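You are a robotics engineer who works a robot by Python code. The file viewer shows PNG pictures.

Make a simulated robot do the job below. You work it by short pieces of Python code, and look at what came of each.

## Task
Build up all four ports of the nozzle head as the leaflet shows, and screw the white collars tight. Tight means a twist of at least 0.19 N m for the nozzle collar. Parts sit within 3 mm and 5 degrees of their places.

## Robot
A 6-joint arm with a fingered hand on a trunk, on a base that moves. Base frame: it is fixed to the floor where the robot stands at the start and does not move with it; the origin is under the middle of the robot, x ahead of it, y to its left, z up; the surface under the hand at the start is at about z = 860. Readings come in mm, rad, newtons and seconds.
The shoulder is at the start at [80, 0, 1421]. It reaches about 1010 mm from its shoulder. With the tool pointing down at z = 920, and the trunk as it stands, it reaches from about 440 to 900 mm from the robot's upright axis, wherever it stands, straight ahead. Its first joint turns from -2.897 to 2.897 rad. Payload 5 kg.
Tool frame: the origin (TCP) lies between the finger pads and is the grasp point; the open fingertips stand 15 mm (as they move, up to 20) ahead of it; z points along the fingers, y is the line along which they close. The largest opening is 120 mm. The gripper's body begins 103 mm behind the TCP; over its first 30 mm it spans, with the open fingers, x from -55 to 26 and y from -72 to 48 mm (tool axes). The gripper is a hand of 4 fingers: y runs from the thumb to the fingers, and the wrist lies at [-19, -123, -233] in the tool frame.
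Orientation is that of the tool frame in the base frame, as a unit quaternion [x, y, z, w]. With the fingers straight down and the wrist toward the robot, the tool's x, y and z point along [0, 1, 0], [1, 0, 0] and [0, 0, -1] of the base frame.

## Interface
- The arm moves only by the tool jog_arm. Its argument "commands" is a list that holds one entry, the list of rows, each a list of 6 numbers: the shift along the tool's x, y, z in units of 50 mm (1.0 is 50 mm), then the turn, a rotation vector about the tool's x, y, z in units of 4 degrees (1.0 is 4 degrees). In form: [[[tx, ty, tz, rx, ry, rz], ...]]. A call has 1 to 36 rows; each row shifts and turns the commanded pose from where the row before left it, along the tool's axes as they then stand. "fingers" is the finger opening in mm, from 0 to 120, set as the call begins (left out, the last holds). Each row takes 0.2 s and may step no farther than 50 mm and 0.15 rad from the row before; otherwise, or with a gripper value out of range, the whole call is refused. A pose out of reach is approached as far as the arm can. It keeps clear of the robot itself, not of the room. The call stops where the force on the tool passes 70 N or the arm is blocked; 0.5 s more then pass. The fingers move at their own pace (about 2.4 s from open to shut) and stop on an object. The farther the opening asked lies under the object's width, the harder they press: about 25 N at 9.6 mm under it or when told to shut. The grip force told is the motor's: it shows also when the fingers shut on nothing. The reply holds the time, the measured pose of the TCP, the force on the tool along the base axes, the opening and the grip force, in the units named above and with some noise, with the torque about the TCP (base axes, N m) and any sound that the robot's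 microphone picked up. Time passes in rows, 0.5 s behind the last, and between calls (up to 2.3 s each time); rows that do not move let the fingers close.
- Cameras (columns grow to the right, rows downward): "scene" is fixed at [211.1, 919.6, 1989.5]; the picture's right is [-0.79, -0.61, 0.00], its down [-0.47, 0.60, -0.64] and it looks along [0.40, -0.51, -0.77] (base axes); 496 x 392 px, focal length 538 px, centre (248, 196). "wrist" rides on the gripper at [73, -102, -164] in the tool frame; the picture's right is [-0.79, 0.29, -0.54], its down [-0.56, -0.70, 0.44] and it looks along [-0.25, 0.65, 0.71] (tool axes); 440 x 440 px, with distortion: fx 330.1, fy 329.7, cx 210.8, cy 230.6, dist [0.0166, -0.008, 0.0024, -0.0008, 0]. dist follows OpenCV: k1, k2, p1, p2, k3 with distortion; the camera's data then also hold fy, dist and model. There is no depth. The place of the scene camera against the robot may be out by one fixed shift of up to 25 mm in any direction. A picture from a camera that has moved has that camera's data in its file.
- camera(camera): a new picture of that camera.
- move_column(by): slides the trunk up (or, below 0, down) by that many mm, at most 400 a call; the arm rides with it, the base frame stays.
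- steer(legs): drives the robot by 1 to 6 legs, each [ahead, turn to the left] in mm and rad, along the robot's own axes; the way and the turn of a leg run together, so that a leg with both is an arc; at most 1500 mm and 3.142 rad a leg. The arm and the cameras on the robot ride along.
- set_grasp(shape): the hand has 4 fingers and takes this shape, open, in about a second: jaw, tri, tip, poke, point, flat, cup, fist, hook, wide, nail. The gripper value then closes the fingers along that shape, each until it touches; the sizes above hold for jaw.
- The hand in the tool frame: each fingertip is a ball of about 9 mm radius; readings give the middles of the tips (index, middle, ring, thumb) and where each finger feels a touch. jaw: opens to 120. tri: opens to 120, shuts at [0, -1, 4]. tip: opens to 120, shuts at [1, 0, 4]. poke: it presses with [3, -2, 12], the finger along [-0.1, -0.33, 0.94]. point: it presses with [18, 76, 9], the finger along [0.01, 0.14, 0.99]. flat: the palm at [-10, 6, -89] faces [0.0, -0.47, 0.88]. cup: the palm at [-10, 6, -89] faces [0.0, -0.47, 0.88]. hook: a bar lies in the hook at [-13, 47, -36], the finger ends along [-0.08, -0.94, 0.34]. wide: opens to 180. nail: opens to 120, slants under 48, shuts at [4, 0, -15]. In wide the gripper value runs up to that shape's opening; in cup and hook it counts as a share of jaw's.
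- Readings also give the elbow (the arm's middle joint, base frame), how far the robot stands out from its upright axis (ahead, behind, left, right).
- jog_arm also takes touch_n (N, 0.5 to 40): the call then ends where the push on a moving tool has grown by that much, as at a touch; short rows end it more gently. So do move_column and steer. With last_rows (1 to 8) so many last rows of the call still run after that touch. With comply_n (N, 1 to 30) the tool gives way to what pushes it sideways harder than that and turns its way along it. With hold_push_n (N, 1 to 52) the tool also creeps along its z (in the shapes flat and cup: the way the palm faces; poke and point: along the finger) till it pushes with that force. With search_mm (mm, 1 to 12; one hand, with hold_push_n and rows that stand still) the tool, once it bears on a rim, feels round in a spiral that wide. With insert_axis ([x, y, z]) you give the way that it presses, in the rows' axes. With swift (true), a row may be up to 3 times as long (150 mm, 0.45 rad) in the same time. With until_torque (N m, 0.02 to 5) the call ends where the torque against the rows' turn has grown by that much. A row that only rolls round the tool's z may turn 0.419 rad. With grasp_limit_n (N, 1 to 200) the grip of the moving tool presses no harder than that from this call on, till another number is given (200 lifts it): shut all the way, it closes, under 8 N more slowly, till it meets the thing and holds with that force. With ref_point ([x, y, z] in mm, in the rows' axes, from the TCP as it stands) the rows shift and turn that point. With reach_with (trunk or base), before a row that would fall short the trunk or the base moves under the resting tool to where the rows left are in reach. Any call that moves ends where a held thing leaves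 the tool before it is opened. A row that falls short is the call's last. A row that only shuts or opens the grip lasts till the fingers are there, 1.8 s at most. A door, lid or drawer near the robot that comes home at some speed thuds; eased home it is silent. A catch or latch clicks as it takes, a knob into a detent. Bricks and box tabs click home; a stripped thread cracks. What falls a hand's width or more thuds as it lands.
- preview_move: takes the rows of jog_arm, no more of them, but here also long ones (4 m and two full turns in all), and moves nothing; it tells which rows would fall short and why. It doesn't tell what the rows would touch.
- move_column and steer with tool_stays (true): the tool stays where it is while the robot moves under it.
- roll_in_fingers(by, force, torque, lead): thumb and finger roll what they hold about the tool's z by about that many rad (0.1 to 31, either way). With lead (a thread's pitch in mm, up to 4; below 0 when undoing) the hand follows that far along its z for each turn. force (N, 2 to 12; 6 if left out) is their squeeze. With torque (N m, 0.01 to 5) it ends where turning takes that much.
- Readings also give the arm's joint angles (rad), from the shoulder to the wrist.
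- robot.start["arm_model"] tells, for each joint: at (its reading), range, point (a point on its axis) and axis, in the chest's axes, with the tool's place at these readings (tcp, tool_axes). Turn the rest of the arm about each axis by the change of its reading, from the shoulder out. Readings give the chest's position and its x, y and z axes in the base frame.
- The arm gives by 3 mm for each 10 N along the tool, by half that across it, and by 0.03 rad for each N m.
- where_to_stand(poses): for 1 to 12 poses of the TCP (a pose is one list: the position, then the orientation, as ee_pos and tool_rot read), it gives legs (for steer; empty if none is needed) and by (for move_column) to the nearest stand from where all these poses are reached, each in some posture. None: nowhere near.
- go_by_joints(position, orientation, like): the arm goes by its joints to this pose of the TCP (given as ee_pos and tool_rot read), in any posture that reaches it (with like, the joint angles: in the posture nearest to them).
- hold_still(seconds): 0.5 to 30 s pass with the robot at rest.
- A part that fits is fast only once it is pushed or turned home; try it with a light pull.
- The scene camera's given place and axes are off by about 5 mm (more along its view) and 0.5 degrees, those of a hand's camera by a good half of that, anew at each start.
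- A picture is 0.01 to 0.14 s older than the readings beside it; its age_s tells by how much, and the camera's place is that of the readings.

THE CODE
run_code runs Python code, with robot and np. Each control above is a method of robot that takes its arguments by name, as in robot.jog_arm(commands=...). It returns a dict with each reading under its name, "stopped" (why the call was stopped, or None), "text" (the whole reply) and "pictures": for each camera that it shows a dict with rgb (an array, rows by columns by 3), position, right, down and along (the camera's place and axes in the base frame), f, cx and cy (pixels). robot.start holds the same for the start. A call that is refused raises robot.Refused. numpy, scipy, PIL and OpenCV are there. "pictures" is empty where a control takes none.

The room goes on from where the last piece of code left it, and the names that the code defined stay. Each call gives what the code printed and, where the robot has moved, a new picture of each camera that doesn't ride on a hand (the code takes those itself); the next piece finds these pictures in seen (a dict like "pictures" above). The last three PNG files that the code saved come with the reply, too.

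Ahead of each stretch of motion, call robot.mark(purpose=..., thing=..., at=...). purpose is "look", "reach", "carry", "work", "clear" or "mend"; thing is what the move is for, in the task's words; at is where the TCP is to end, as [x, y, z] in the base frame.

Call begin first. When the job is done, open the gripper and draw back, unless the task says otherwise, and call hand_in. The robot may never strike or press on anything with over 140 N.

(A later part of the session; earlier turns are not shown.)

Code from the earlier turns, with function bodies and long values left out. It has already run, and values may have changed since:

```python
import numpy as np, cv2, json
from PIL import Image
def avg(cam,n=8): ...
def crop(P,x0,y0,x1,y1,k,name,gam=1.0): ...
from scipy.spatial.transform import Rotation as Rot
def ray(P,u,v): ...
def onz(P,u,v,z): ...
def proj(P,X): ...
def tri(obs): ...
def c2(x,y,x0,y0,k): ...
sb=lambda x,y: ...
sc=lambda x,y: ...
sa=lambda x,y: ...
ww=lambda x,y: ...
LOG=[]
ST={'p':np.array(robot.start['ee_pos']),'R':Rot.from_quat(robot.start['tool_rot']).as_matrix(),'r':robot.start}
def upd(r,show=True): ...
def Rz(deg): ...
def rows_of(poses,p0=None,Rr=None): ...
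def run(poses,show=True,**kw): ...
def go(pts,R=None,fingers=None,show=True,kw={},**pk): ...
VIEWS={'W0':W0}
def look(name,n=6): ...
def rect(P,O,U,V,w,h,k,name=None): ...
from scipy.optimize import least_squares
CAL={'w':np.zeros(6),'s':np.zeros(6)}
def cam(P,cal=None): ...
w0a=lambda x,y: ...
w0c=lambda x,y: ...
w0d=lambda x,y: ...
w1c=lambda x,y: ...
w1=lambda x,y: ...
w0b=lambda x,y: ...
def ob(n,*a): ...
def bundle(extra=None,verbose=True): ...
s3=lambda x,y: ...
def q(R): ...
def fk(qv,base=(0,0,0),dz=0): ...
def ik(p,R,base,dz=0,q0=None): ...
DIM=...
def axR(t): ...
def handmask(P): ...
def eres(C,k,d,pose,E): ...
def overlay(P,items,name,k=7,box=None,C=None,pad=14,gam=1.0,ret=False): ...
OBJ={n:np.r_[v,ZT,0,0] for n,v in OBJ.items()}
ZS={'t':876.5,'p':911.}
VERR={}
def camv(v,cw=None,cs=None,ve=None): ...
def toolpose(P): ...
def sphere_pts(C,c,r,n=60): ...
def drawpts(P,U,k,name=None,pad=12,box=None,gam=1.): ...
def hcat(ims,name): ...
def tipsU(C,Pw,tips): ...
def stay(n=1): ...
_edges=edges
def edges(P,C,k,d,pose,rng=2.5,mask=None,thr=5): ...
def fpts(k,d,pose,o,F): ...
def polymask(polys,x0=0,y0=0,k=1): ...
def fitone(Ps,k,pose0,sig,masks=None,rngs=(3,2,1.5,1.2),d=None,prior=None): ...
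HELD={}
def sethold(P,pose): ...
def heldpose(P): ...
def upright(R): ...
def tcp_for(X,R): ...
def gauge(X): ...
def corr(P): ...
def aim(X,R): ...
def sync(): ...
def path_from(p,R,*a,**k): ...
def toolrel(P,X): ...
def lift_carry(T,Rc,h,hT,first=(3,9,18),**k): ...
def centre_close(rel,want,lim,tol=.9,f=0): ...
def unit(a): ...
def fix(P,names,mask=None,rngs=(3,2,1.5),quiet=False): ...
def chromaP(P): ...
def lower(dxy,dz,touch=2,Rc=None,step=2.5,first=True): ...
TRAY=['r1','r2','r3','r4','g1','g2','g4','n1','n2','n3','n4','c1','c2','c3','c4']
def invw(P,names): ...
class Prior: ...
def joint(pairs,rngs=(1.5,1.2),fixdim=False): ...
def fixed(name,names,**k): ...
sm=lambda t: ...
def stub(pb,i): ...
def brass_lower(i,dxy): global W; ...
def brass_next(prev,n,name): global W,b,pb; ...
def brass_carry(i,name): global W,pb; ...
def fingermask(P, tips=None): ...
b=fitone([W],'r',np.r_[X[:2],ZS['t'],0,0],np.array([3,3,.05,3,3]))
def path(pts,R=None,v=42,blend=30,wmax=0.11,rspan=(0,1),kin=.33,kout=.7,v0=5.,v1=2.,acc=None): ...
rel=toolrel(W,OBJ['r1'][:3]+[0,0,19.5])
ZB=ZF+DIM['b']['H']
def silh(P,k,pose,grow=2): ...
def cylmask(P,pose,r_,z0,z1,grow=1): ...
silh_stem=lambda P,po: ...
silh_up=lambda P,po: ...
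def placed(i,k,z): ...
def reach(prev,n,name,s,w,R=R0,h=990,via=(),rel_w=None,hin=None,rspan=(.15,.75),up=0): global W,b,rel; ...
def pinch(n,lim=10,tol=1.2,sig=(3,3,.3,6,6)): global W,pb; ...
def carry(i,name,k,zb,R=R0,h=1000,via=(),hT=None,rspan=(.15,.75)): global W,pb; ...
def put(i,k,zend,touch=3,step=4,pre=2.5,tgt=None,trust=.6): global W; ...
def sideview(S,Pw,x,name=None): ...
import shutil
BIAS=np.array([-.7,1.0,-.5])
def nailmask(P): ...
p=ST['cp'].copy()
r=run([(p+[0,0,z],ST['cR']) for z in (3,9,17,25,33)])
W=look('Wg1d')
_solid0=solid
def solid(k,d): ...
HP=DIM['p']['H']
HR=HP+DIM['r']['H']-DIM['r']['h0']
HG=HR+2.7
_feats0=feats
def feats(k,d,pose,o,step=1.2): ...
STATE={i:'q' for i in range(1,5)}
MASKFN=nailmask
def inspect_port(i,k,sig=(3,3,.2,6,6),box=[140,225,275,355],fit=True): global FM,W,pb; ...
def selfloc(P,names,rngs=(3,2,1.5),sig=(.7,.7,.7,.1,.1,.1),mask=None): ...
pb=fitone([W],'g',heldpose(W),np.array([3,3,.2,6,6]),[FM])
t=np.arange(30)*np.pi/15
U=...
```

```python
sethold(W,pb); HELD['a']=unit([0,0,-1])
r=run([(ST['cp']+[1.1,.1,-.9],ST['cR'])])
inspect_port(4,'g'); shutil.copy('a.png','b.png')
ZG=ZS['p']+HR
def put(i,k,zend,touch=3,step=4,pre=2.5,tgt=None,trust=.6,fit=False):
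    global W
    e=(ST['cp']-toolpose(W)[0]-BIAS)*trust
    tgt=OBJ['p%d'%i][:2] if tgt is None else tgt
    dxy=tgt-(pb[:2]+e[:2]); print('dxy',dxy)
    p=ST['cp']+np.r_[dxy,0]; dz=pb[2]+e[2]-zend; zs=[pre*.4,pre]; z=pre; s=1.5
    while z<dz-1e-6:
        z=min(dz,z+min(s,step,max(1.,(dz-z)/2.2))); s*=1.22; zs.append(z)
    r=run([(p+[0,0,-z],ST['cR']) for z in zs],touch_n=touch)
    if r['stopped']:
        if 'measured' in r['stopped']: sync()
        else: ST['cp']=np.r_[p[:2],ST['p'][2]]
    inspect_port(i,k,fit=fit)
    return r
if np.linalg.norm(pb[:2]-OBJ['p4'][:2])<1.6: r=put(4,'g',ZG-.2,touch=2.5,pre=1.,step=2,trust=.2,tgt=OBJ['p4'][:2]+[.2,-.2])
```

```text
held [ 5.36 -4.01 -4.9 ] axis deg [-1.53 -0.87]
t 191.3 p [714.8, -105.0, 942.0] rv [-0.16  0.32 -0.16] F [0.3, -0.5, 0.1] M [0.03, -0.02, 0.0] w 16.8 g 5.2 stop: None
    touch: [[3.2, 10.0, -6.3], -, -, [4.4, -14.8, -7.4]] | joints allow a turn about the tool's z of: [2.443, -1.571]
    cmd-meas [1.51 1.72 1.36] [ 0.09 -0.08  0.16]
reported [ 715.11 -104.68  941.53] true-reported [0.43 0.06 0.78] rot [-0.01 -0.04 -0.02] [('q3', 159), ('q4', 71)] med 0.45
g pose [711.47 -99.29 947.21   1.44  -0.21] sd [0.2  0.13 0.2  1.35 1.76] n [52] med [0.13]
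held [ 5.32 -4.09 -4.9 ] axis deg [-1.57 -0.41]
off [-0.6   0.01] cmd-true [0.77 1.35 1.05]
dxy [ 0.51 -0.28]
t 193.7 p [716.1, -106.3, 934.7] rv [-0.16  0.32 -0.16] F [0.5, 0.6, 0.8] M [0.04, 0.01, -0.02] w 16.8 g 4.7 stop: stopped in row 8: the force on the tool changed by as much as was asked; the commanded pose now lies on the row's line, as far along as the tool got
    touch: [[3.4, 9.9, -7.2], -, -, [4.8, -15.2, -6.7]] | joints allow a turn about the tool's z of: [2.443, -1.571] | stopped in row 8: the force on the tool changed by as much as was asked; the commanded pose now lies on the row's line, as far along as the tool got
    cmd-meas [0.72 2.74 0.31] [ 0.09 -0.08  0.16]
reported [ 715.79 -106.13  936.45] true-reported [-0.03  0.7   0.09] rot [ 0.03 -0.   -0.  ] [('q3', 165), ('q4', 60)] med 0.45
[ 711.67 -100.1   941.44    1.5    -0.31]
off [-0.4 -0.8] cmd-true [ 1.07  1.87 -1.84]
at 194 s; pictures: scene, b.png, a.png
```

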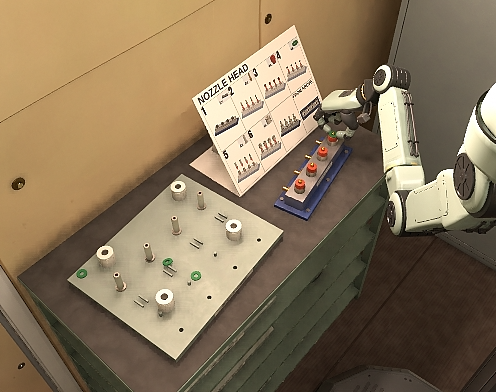

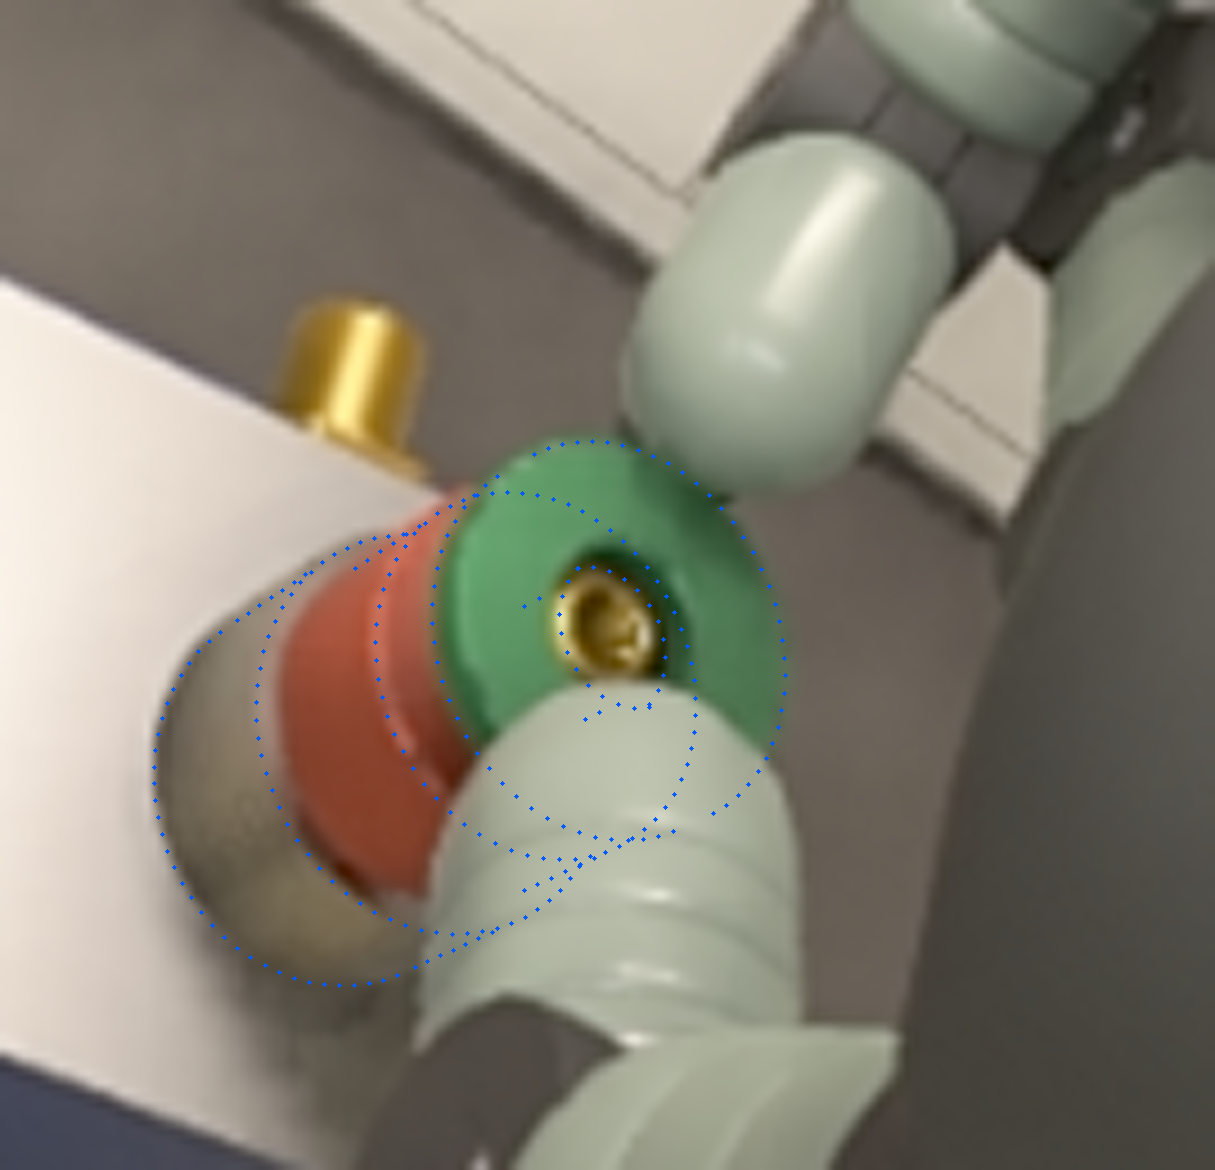

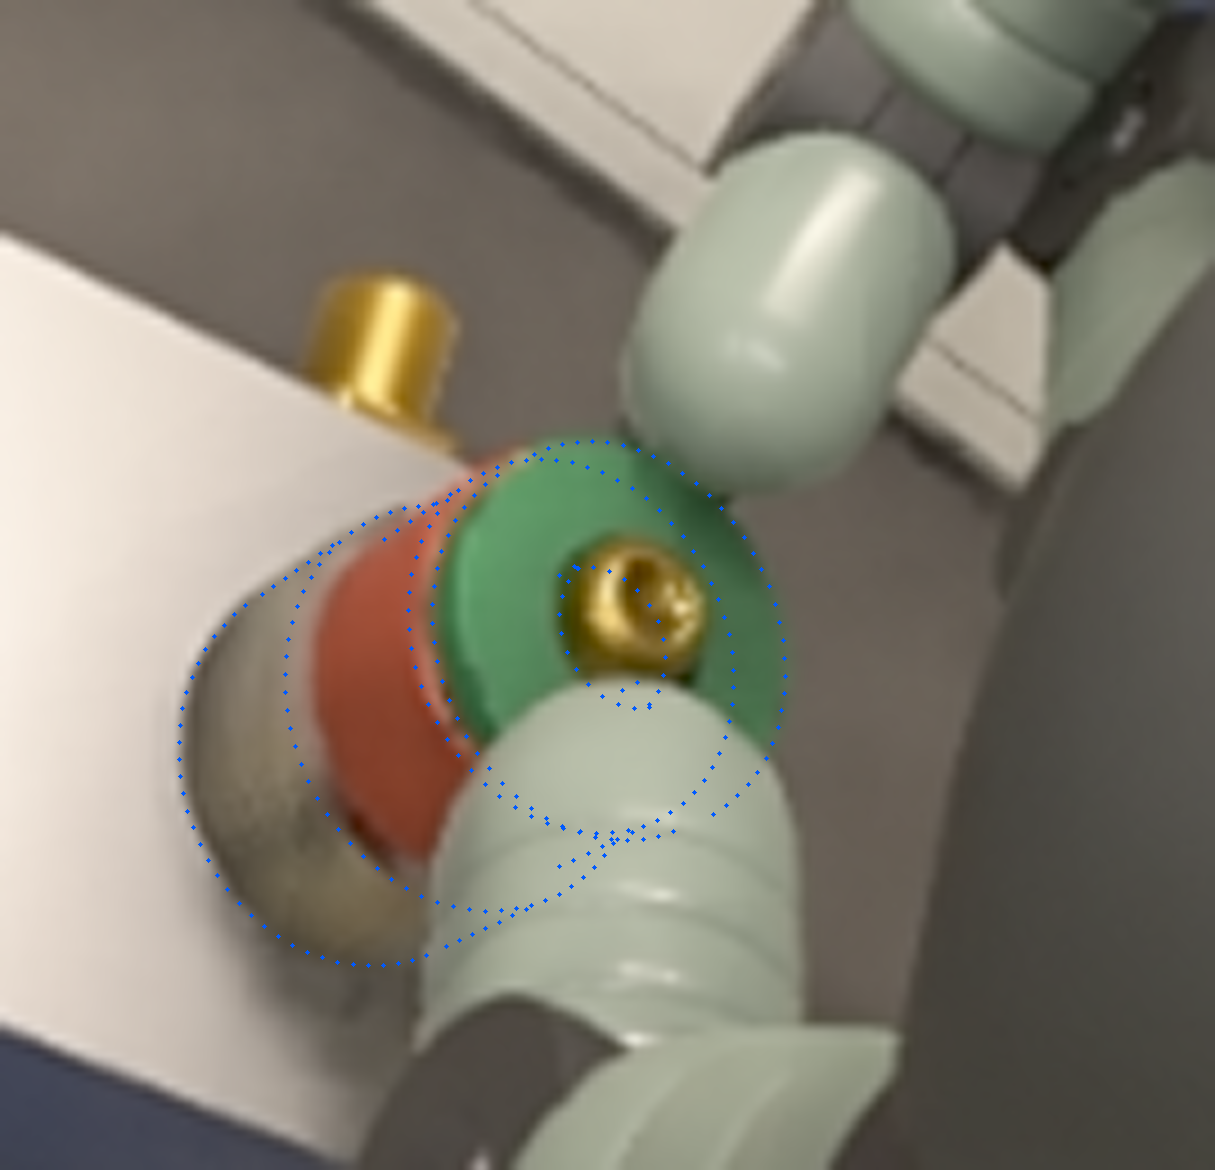

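```python
STATE[4]='w'; ST['cp'][2]=935.8; BIAS=np.array([.5,1.5,0.])
NPIN=np.array([4.8,-1.5,-5.2])
def reach_w(prev,n,name,R,via=(),h=975,up=5.5,rspan=(.15,.7),w=36):
    global W,b,rel
    robot.mark(purpose='clear',thing=prev,at=(ST['cp']+[0,0,35]).tolist())
    r=run(stay(1),fingers=w)
    G=OBJ[n][:3]-R@NPIN
    robot.mark(purpose='reach',thing=name,at=G.tolist())
    p=ST['cp'].copy()
    r=go([np.r_[p[:2],h],*via,np.r_[G[:2]+BIAS[:2],h],G+BIAS+[0,0,up]],R,blend=35,rspan=rspan)
    if n in TRAY: TRAY.remove(n)
    W=look('Wg'+n); W['mask']=nailmask(W); fix(W,invw(W,TRAY)+[n])
    b=fitone([W],'g',OBJ[n],np.array([3,3,.05,.01,.01])); rel=toolrel(W,b[:3]); print('cmd-true',ST['cp']-toolpose(W)[0],'in tool',rel,r['fingertips'])
    overlay(W,[('g',b)],'a.png',4,[60,130,330,400],gam=.7)
reach_w('green washer 1 on port 4','g2','green washer 2',Rz(-12))
S=avg('scene',8); overlay(S,[(STATE[i],OBJ['p%d'%i]) for i in (1,2,3,4)],'b.png',12,pad=8)
```

```text
t 195.0 p [714.8, -104.7, 934.6] rv [-0.16  0.32 -0.16] F [-0.3, 0.7, -0.6] M [-0.04, 0.02, 0.0] w 35.6 g 0.1 stop: None
    mean force: [0.17, -0.27, 0.25] | joints allow a turn about the tool's z of: [2.443, -1.571]
    cmd-meas [2.02 1.14 1.2 ] [ 0.09 -0.08  0.16]
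t 200.0 p [741.9, 447.8, 878.6] rv [ -0.08  -0.41 -12.18] F [0.3, 0.9, 0.4] M [0.01, 0.0, 0.01] w 35.6 g 0.0 stop: None
    joints allow a turn about the tool's z of: [1.047, -2.443]
    cmd-meas [-0.05  2.07 -0.11] [0.12 0.39 0.18]
reported [740.51 447.68 877.21] true-reported [ 0.82 -0.13  1.2 ] rot [ 0.02 -0.    0.01] [('n3', 139), ('n4', 88), ('c2', 165), ('c4', 121), ('g2', 77)] med 0.19
g pose [740.96 453.34 878.19   0.    -0.  ] sd [0.1  0.09 0.05 0.01 0.01] n [76] med [0.11]
cmd-true [0.52 2.32 0.08] in tool [ 5.58 -1.59  0.21] [[2.5, 27.0, -15.2], [-11.5, -3.0, -56.1], [-32.3, -7.9, -66.3], [2.9, -28.1, -17.0]]
at 200 s; pictures: scene, a.png, b.png
```

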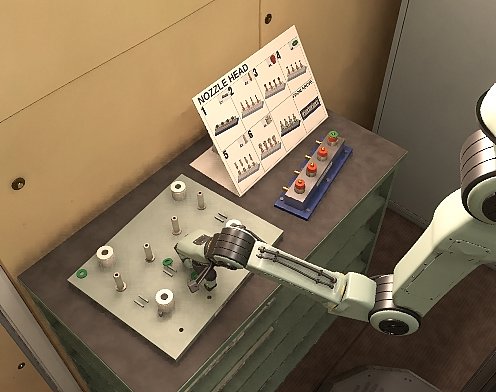

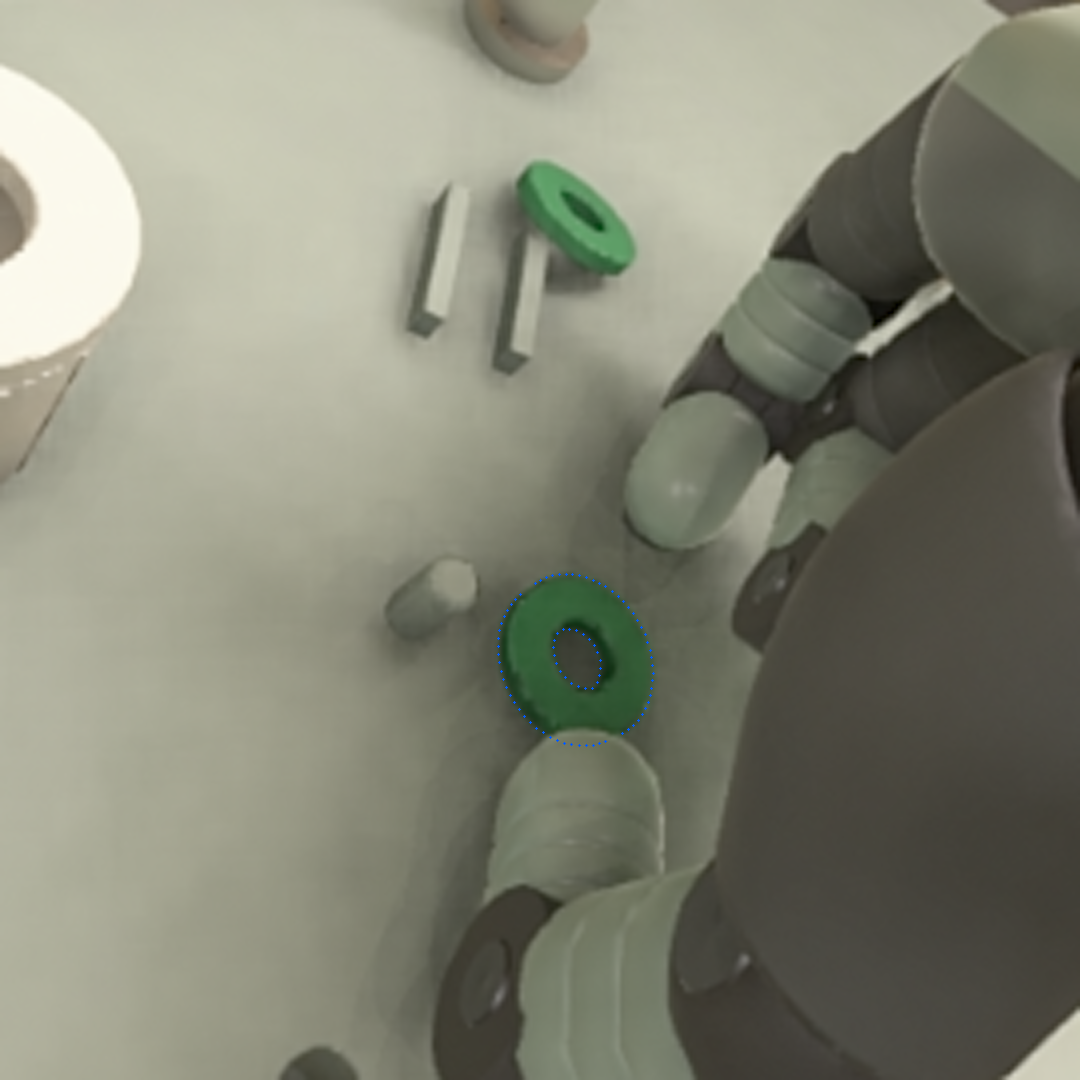

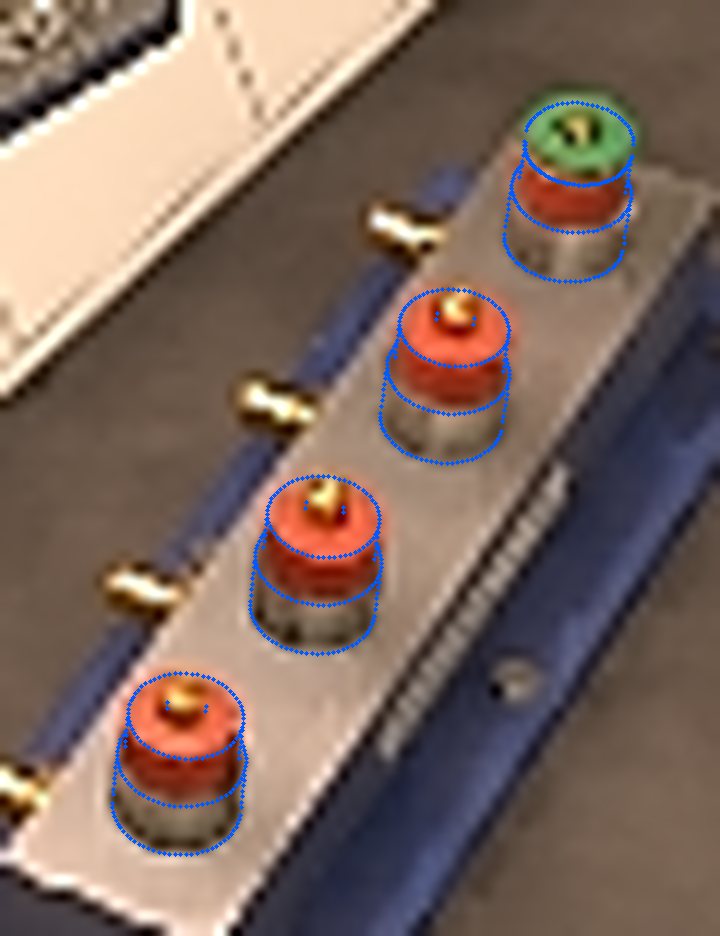

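```python
def nail_pick(n,corr=True):
    global W,pb
    p=ST['cp'].copy(); e=(rel-NPIN)[:2]*(1 if corr else 0); p=p+ST['cR']@np.r_[e*.7,0]; h=rel[2]-NPIN[2]
    r=run([(p+[0,0,-z],ST['cR']) for z in (h*.35,h*.6,h-1,h,h+1,h+2,h+3,h+4)],touch_n=3)
    assert r['stopped']
    ST['cp']=np.r_[p[:2],ST['p'][2]]
    r=run(stay(1),fingers=0,grasp_limit_n=5,hold_push_n=3); ST['cp'][2]=ST['p'][2]
    W=look('Wh'+n); W['mask']=nailmask(W); fix(W,invw(W,TRAY))
    pb=fitone([W],'g',b,np.array([3,3,.4,4,4]),rngs=(4,3,2,1.5,1.2)); sethold(W,pb)
    overlay(W,[('g',pb)],'b.png',7,[150,220,290,370],gam=.7)
    return r
r=nail_pick('g2')
if r['gripper_force']>3.5 and 14<r['width']<24:
    HELD['a']=unit([0,0,-1]); HELD['p']+=[.5,-.7,0]; HELD['p'][2]=(HELD['p'][2]-4.9)/2; BIAS=np.array([.7,1.8,0.])
    carry(3,'green washer 2','g',ZB+3.,h=972,hT=975,rspan=(.15,.7))
```

```text
t 201.9 p [743.9, 448.2, 872.4] rv [  0.    -0.49 -12.18] F [0.6, 0.4, 1.0] M [0.03, -0.03, 0.01] w 36.0 g 0.0 stop: stopped in row 7: the force on the tool changed by as much as was asked; the commanded pose now lies on the row's line, as far along as the tool got
    touch: [[7.8, 22.2, -4.6], -, -, -] | joints allow a turn about the tool's z of: [1.222, -2.443] | stopped in row 7: the force on the tool changed by as much as was asked; the commanded pose now lies on the row's line, as far along as the tool got
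    cmd-meas [-2.    2.21 -3.32] [0.05 0.48 0.18]
t 203.7 p [743.9, 448.0, 872.8] rv [  0.    -0.49 -12.18] F [0.5, -0.8, 2.8] M [-0.02, 0.0, 0.02] w 16.3 g 4.8 stop: None
    touch: [[3.3, 10.1, -7.5], -, -, [5.5, -14.1, -8.0]] | joints allow a turn about the tool's z of: [1.222, -2.443]
    cmd-meas [-2.    2.41 -0.4 ] [0.05 0.48 0.18]
reported [743.04 449.51 872.57] true-reported [-0.45 -1.55  0.41] rot [-0.07  0.03 -0.02] [('n3', 139), ('n4', 84), ('c2', 166), ('c4', 96)] med 0.11
g pose [740.26 453.67 878.15   1.    -0.77] sd [0.28 0.24 0.39 1.15 1.92] n [47] med [0.15]
held [ 5.11 -3.44 -5.18] axis deg [-1.08 -0.08]
t 208.3 p [706.7, -39.0, 943.5] rv [ 0.16 -0.32 -0.32] F [-0.3, 0.4, -0.2] M [0.04, 0.02, -0.02] w 16.3 g 2.8 stop: None
    touch: [[0.8, 9.5, -7.9], -, -, [5.9, -13.7, -7.8]] | joints allow a turn about the tool's z of: [2.094, -1.047]
    cmd-meas [1.06 3.21 0.63] [-0.16  0.32  0.32]
reported [705.98 -36.45 943.16] true-reported [ 0.57 -0.85  0.84] rot [-0.06 -0.06 -0.02] [('q2', 108), ('q3', 81)] med 0.66
g pose [702.83 -31.94 949.01   2.5   -1.85] sd [0.22 0.14 0.2  1.48 1.91] n [51] med [0.28]
held [ 5.34 -3.74 -5.03] axis deg [-2.48 -1.51]
off [-0.09  0.04] cmd-true [1.21 1.52 0.13]
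at 208 s; pictures: scene, b.png, a.png
```

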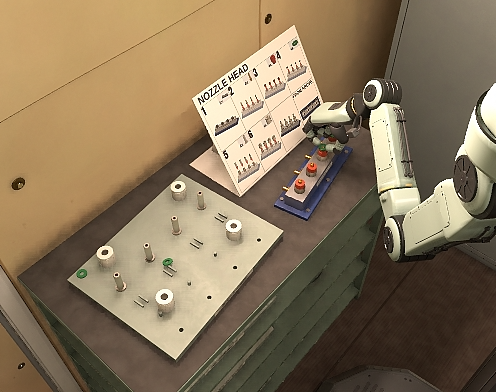

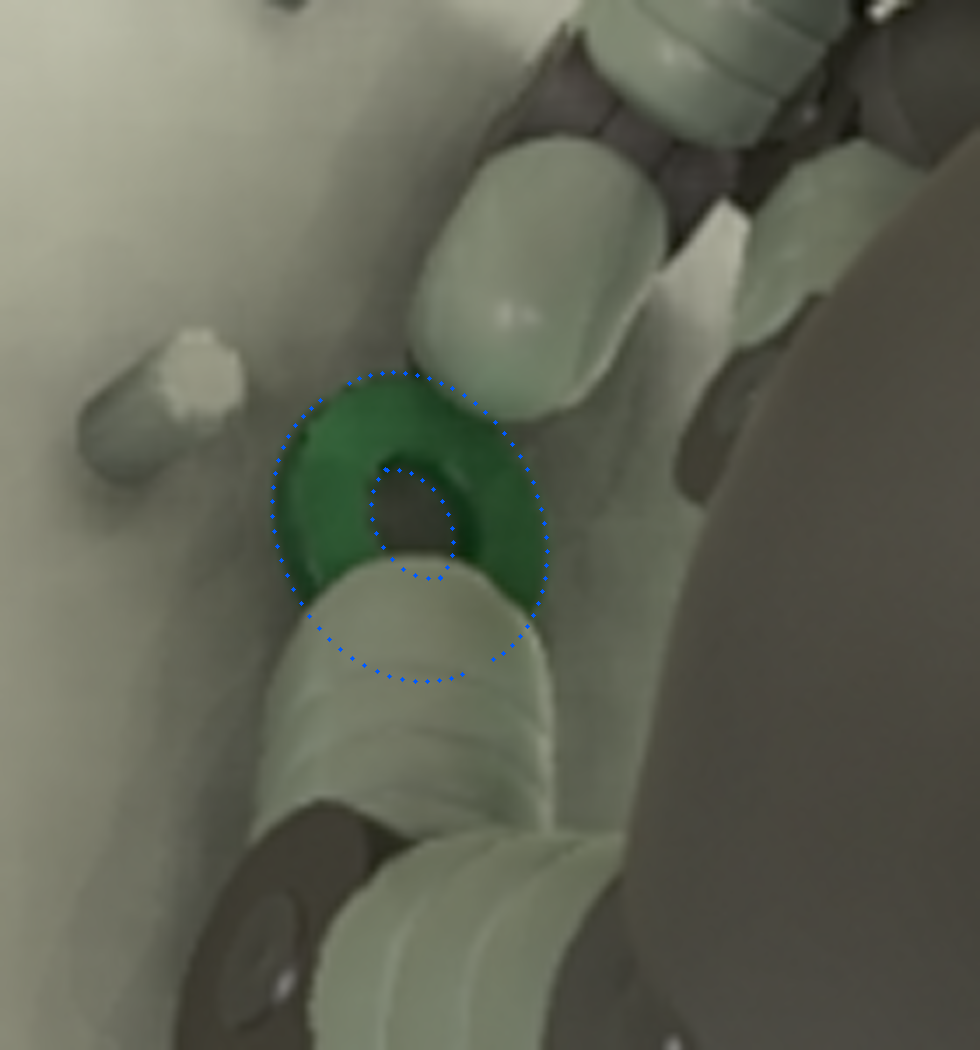

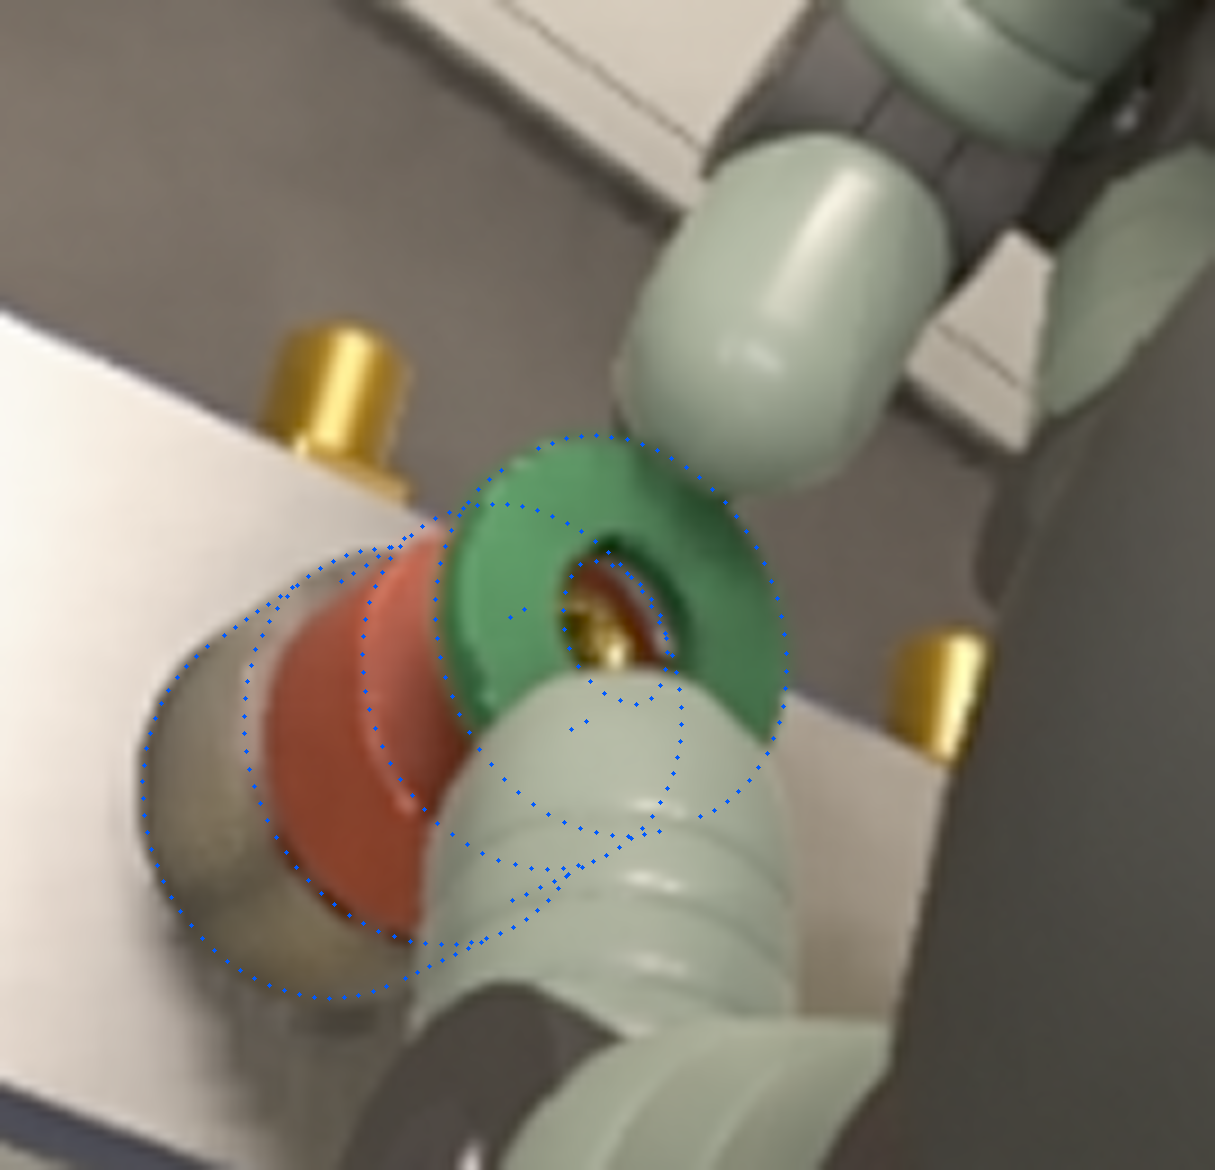

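```python
BIAS=np.array([.9,1.7,0.])
r=put(3,'g',ZG+.3,touch=2.5,pre=1.5,step=2,trust=.3)
A=[]
for v in ['W3','W4','W9','W12','Wgr2','Wgg2']:
    P=dict(VIEWS[v])
    if 'raw' not in P and v in VERR:
        Q=cam(P,{'w':VERR[v]}); P.update({k:Q[k] for k in('position','right','down','along')})
    A.append(P)
g3=fitone(A,'g',np.r_[819,467.5,882,20,15],np.array([4,4,4,20,20]),rngs=(6,5,4,3,2,1.5,1.2))
print('normal',axR(g3[3:])[:,2])
hcat([overlay(P,[('g',g3)],None,6,ret=True,gam=.8) for P in A[1:]],'b.png')
```

```text
dxy [-0.    0.01]
t 209.7 p [707.5, -37.8, 942.1] rv [ 0.16 -0.32 -0.32] F [-0.2, 0.0, -0.4] M [0.02, 0.01, 0.01] w 16.1 g 3.6 stop: stopped in row 4: the force on the tool changed by as much as was asked; the commanded pose now lies on the row's line, as far along as the tool got
    touch: [[0.4, 9.1, -7.6], -, -, [6.0, -14.0, -7.5]] | joints allow a turn about the tool's z of: [2.094, -1.047] | stopped in row 4: the force on the tool changed by as much as was asked; the commanded pose now lies on the row's line, as far along as the tool got
    cmd-meas [ 0.26  2.03 -7.35] [-0.16  0.32  0.32]
reported [708.52 -38.56 941.64] true-reported [-0.59  0.98 -0.29] rot [ 0.06  0.04 -0.  ] [('q2', 164), ('q3', 85)] med 0.43
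[704.2  -32.21 946.35   2.52  -1.95]
off [ 1.28 -0.23] cmd-true [-0.17  1.8   0.75]
g pose [818.85 467.54 884.15  11.29  25.03] sd [0.26 0.11 0.23 0.46 0.31] n [67, 65, 67, 68, 64, 52] med [0.31, 0.5, 0.47, 0.4, 0.56, 0.41]
normal [ 0.42 -0.19  0.89]
at 210 s; pictures: scene, a.png, b.png
```

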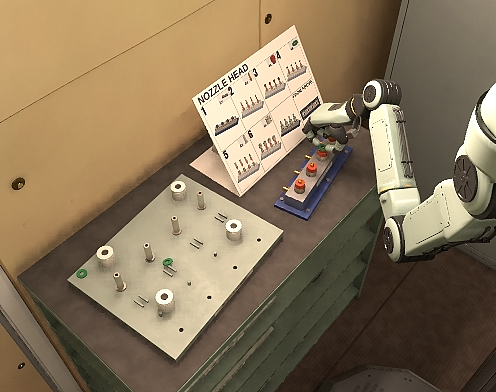

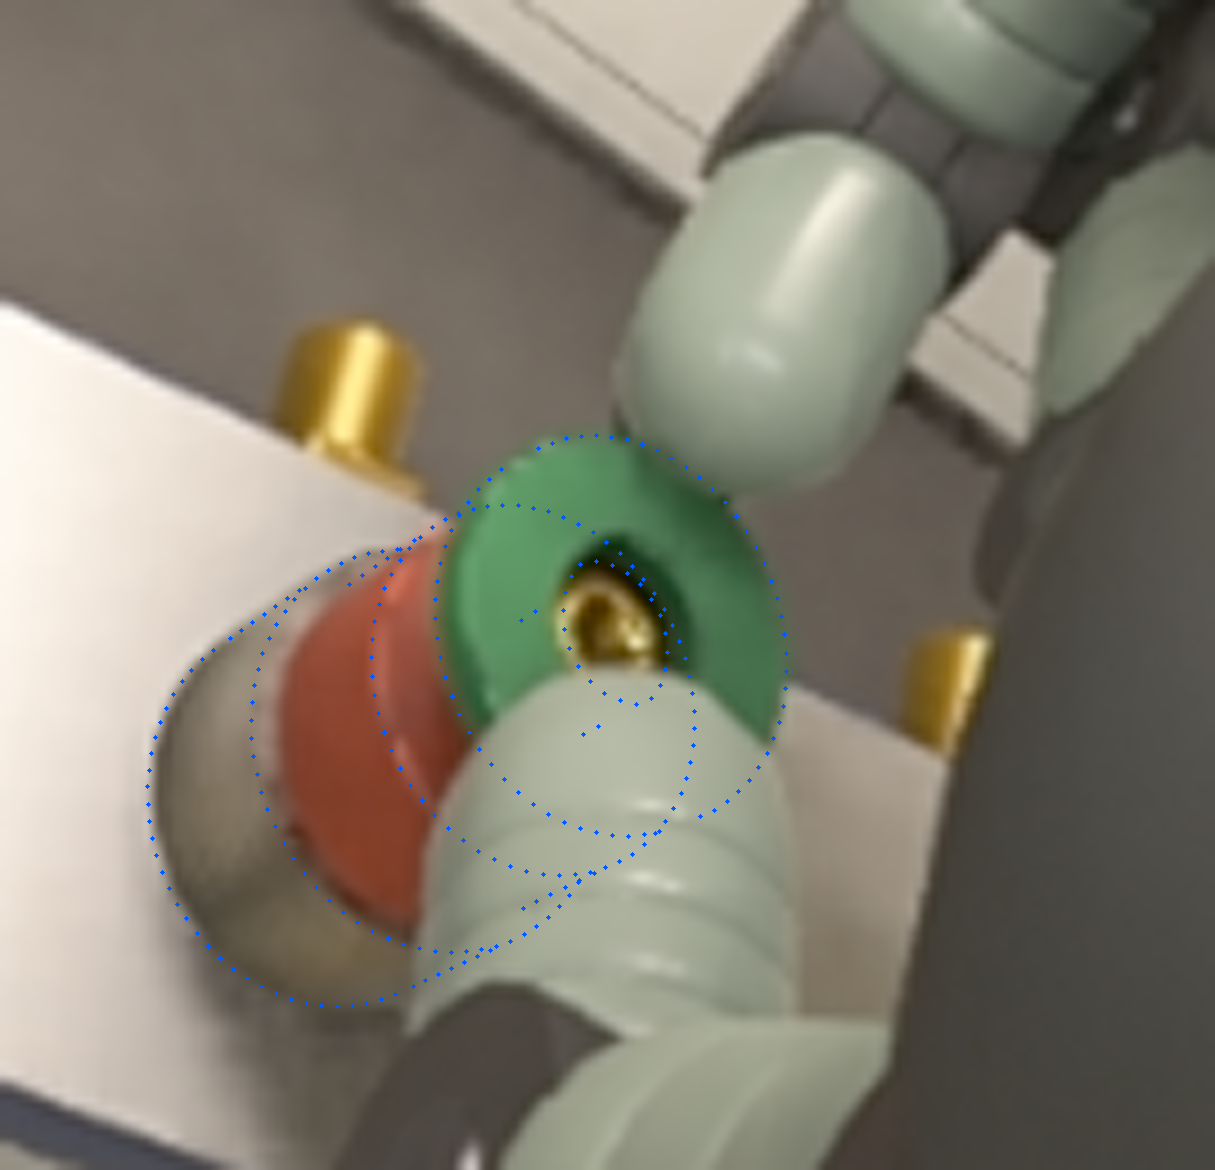

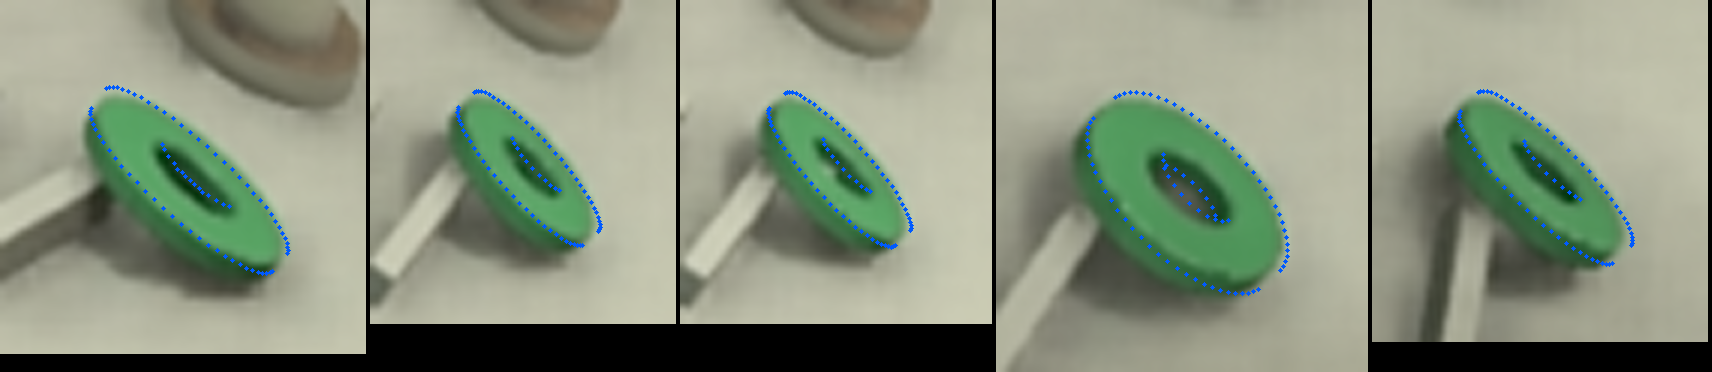

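```python
C=cam(W); print('hole bottom px',(proj(C,pb[:3])[0]-[140,225]+.5)*9)
crop(W,195,280,222,308,40,'a.png',.7)
a=np.array(Image.open('a.png')); t=np.arange(40)*np.pi/20
for cen,r_,col in [(pb[:3],5.0,(0,90,255)),(np.r_[OBJ['p3'][:2],ZB],3.2,(255,0,255))]:
    for u,v in proj(C,np.c_[r_*np.cos(t),r_*np.sin(t),0*t]+cen): cv2.circle(a,(int((u-195+.5)*40),int((v-280+.5)*40)),4,col,-1)
Image.fromarray(a).save('a.png')
```

```text
hole bottom px [603.53 637.68]
at 210 s; pictures: a.png
```

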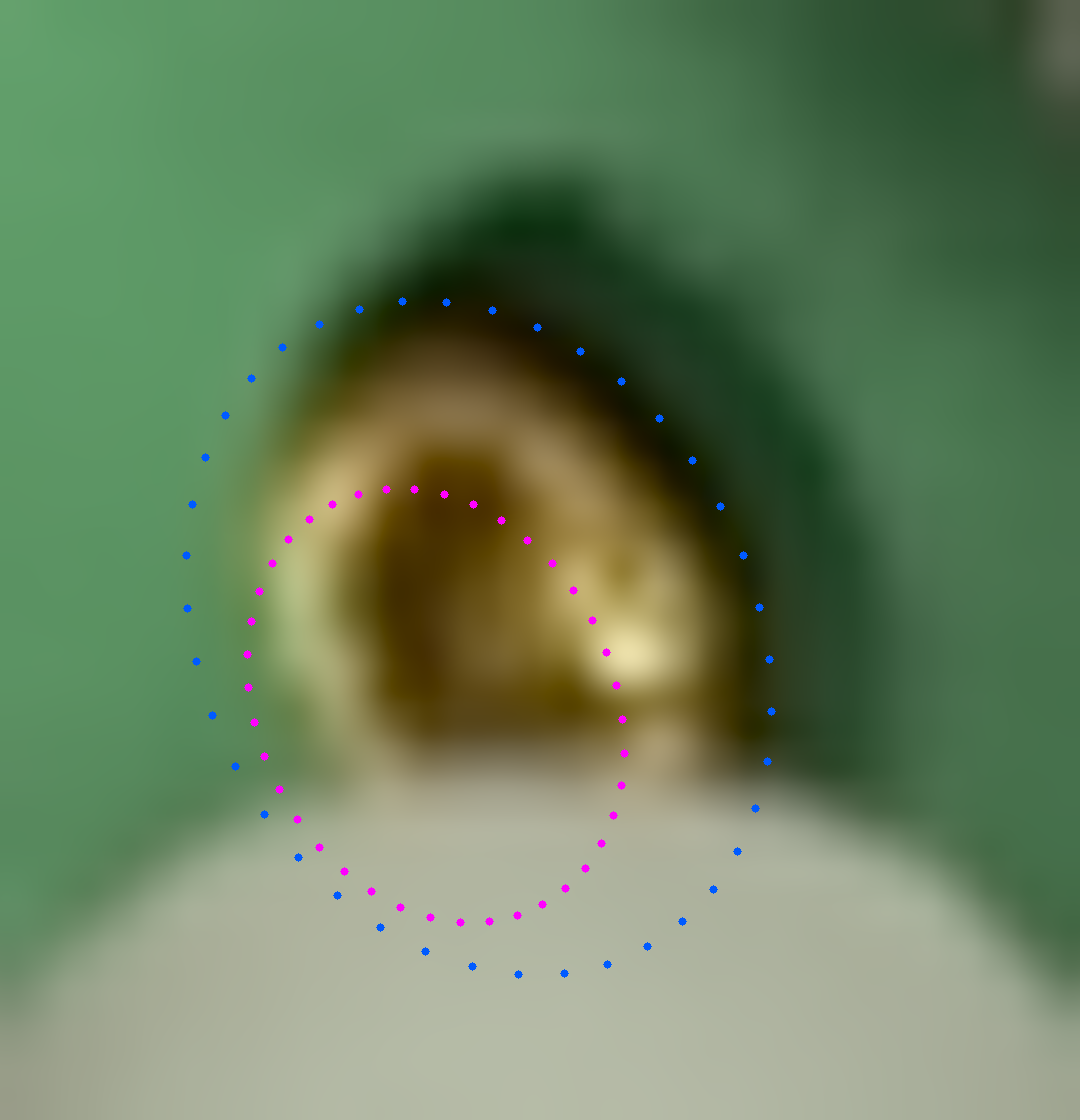

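```python
p=ST['cp'].copy()
r=run([(p+[-.2,0,-z],ST['cR']) for z in (1,2.2,3.6,5,6,6.6)],touch_n=3.5)
if r['stopped']: ST['cp']=np.r_[p[:2],ST['p'][2]]
inspect_port(3,'g',fit=False)
def greenP(P):
    if 'gr' not in P:
        a=P['rgb'].astype(float); s=(a[...,1]-a[...,0])/(a[...,1]+8); s=150/(1+np.exp(-(s-.2)/.08))
        P['gr']={'rgb':np.dstack([s,s,s])/1.7,'dist':0}
    P['gr']['mask']=handmask(P); return P['gr']
def edges(P,C,k,d,pose,rng=2.5,mask=None,thr=5):
    if k=='b' and 'dist' in P: return _edges(chromaP(P),C,k,d,pose,rng,mask,thr)
    if k=='t': return _edges(greenP(P),C,'g',d,pose,rng,mask,thr)
    return _edges(P,C,k,d,pose,rng,mask,thr)
DIM['t']=DIM['g']
g3=fitone(A,'t',g3-[0,0,1.2,0,0],np.array([4,4,4,20,20]),rngs=(3,2,1.5,1.2))
n3=axR(g3[3:])[:,2]; print('normal',n3,'tilt',np.degrees(np.arccos(n3[2])),'lowest',g3[2]-12.5*np.hypot(*n3[:2]))
hcat([overlay(P,[('g',g3)],None,6,ret=True,gam=.8) for P in A[1:]],'b.png')
```

```text
t 211.2 p [707.3, -37.7, 934.0] rv [ 0.16 -0.32 -0.32] F [-0.3, 0.6, 0.7] M [-0.01, 0.03, -0.02] w 16.1 g 2.7 stop: None
    touch: [[0.5, 10.0, -7.6], -, -, [4.8, -14.1, -7.5]] | joints allow a turn about the tool's z of: [2.094, -1.047]
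    cmd-meas [0.26 1.93 1.5 ] [-0.16  0.32  0.32]
reported [706.9  -37.53 935.08] true-reported [0.41 0.34 0.25] rot [ 0.02 -0.02 -0.  ] [('q2', 162), ('q3', 57)] med 0.45
[703.57 -31.82 940.34   2.59  -2.  ]
off [0.65 0.16] cmd-true [0.25 1.41 0.17]
t pose [819.03 467.94 882.33  10.94  15.4 ] sd [0.22 0.08 0.19 0.46 0.34] n [74, 65, 65, 70, 69, 62] med [0.2, 0.45, 0.2, 0.13, 0.41, 0.66]
normal [ 0.26 -0.19  0.95] tilt 18.890399439587604 lowest 878.2863240823029
at 211 s; pictures: scene, a.png, b.png
```

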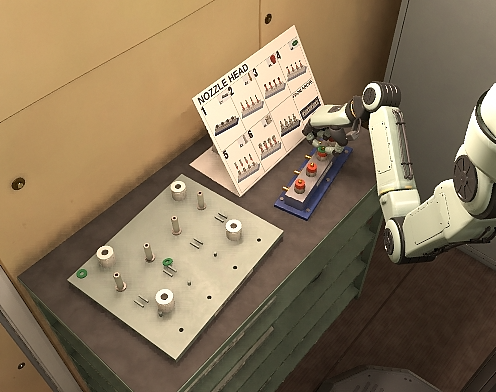

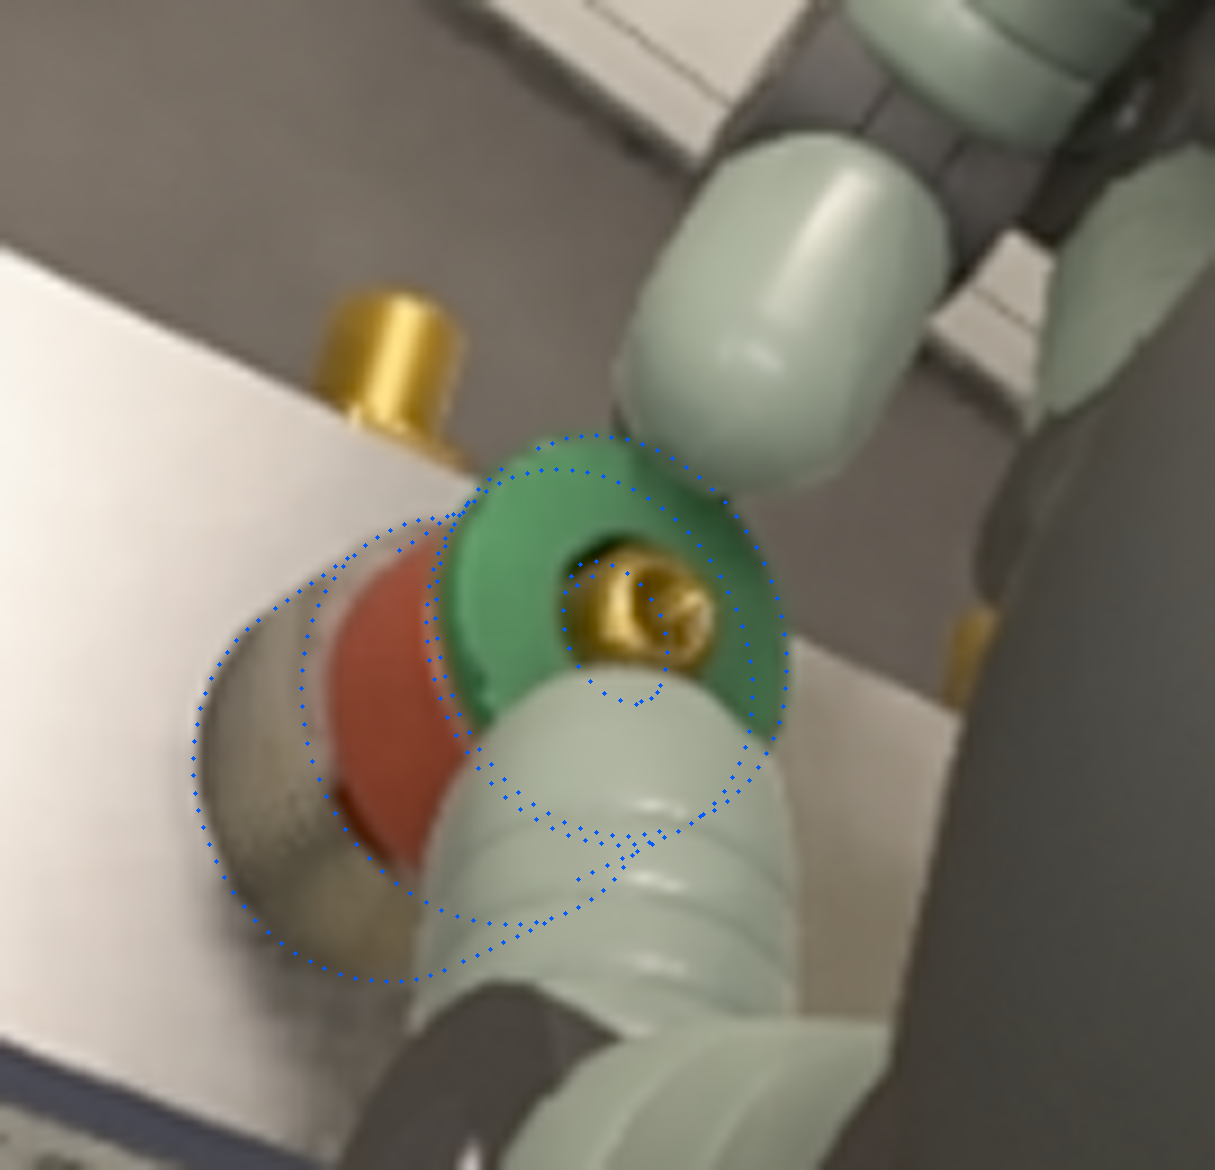

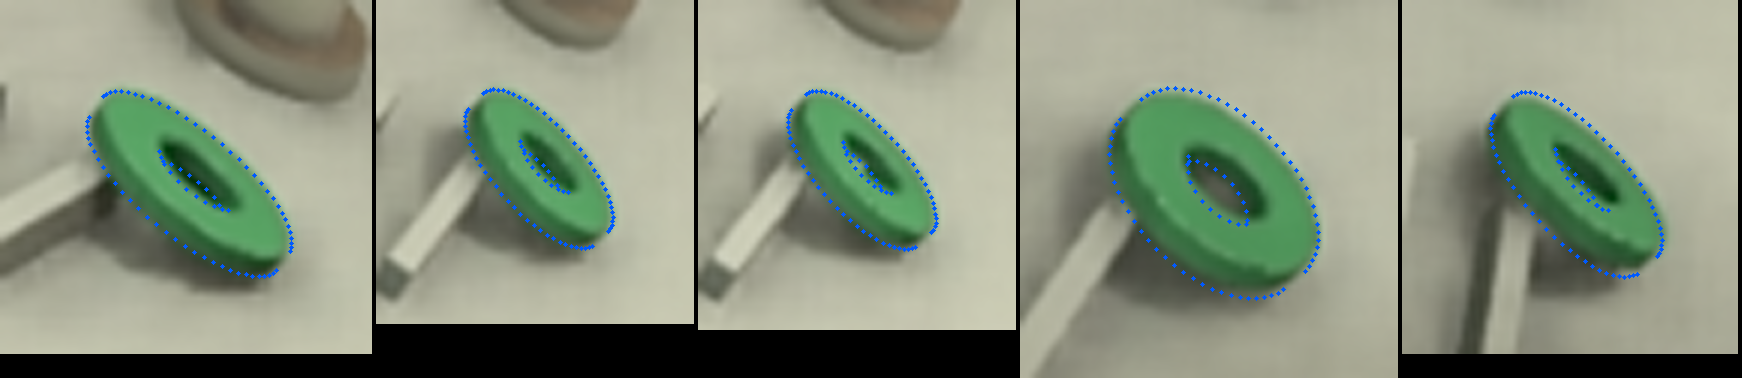

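```python
Wg2=A[-1]; Wr2=A[-2]
crop(Wg2,150,160,230,232,14,'a.png',.8)
u=proj(cam(Wr2),g3[:3])[0].astype(int); print(u); crop(Wr2,max(0,u[0]-75),u[1]-30,u[0]+30,u[1]+55,12,'b.png',.8)
Wr3=VIEWS['Wgr3']; print(proj(cam(Wr3),g3[:3]))
crop(VIEWS['Wgb3'],0,0,440,440,2.5,'c.png',.8); print(proj(cam(VIEWS['Wgb3']),g3[:3]))
```

```text
[123 207]
[[246.45 380.77]]
[[242.59 191.26]]
at 211 s; pictures: a.png, b.png, c.png
```

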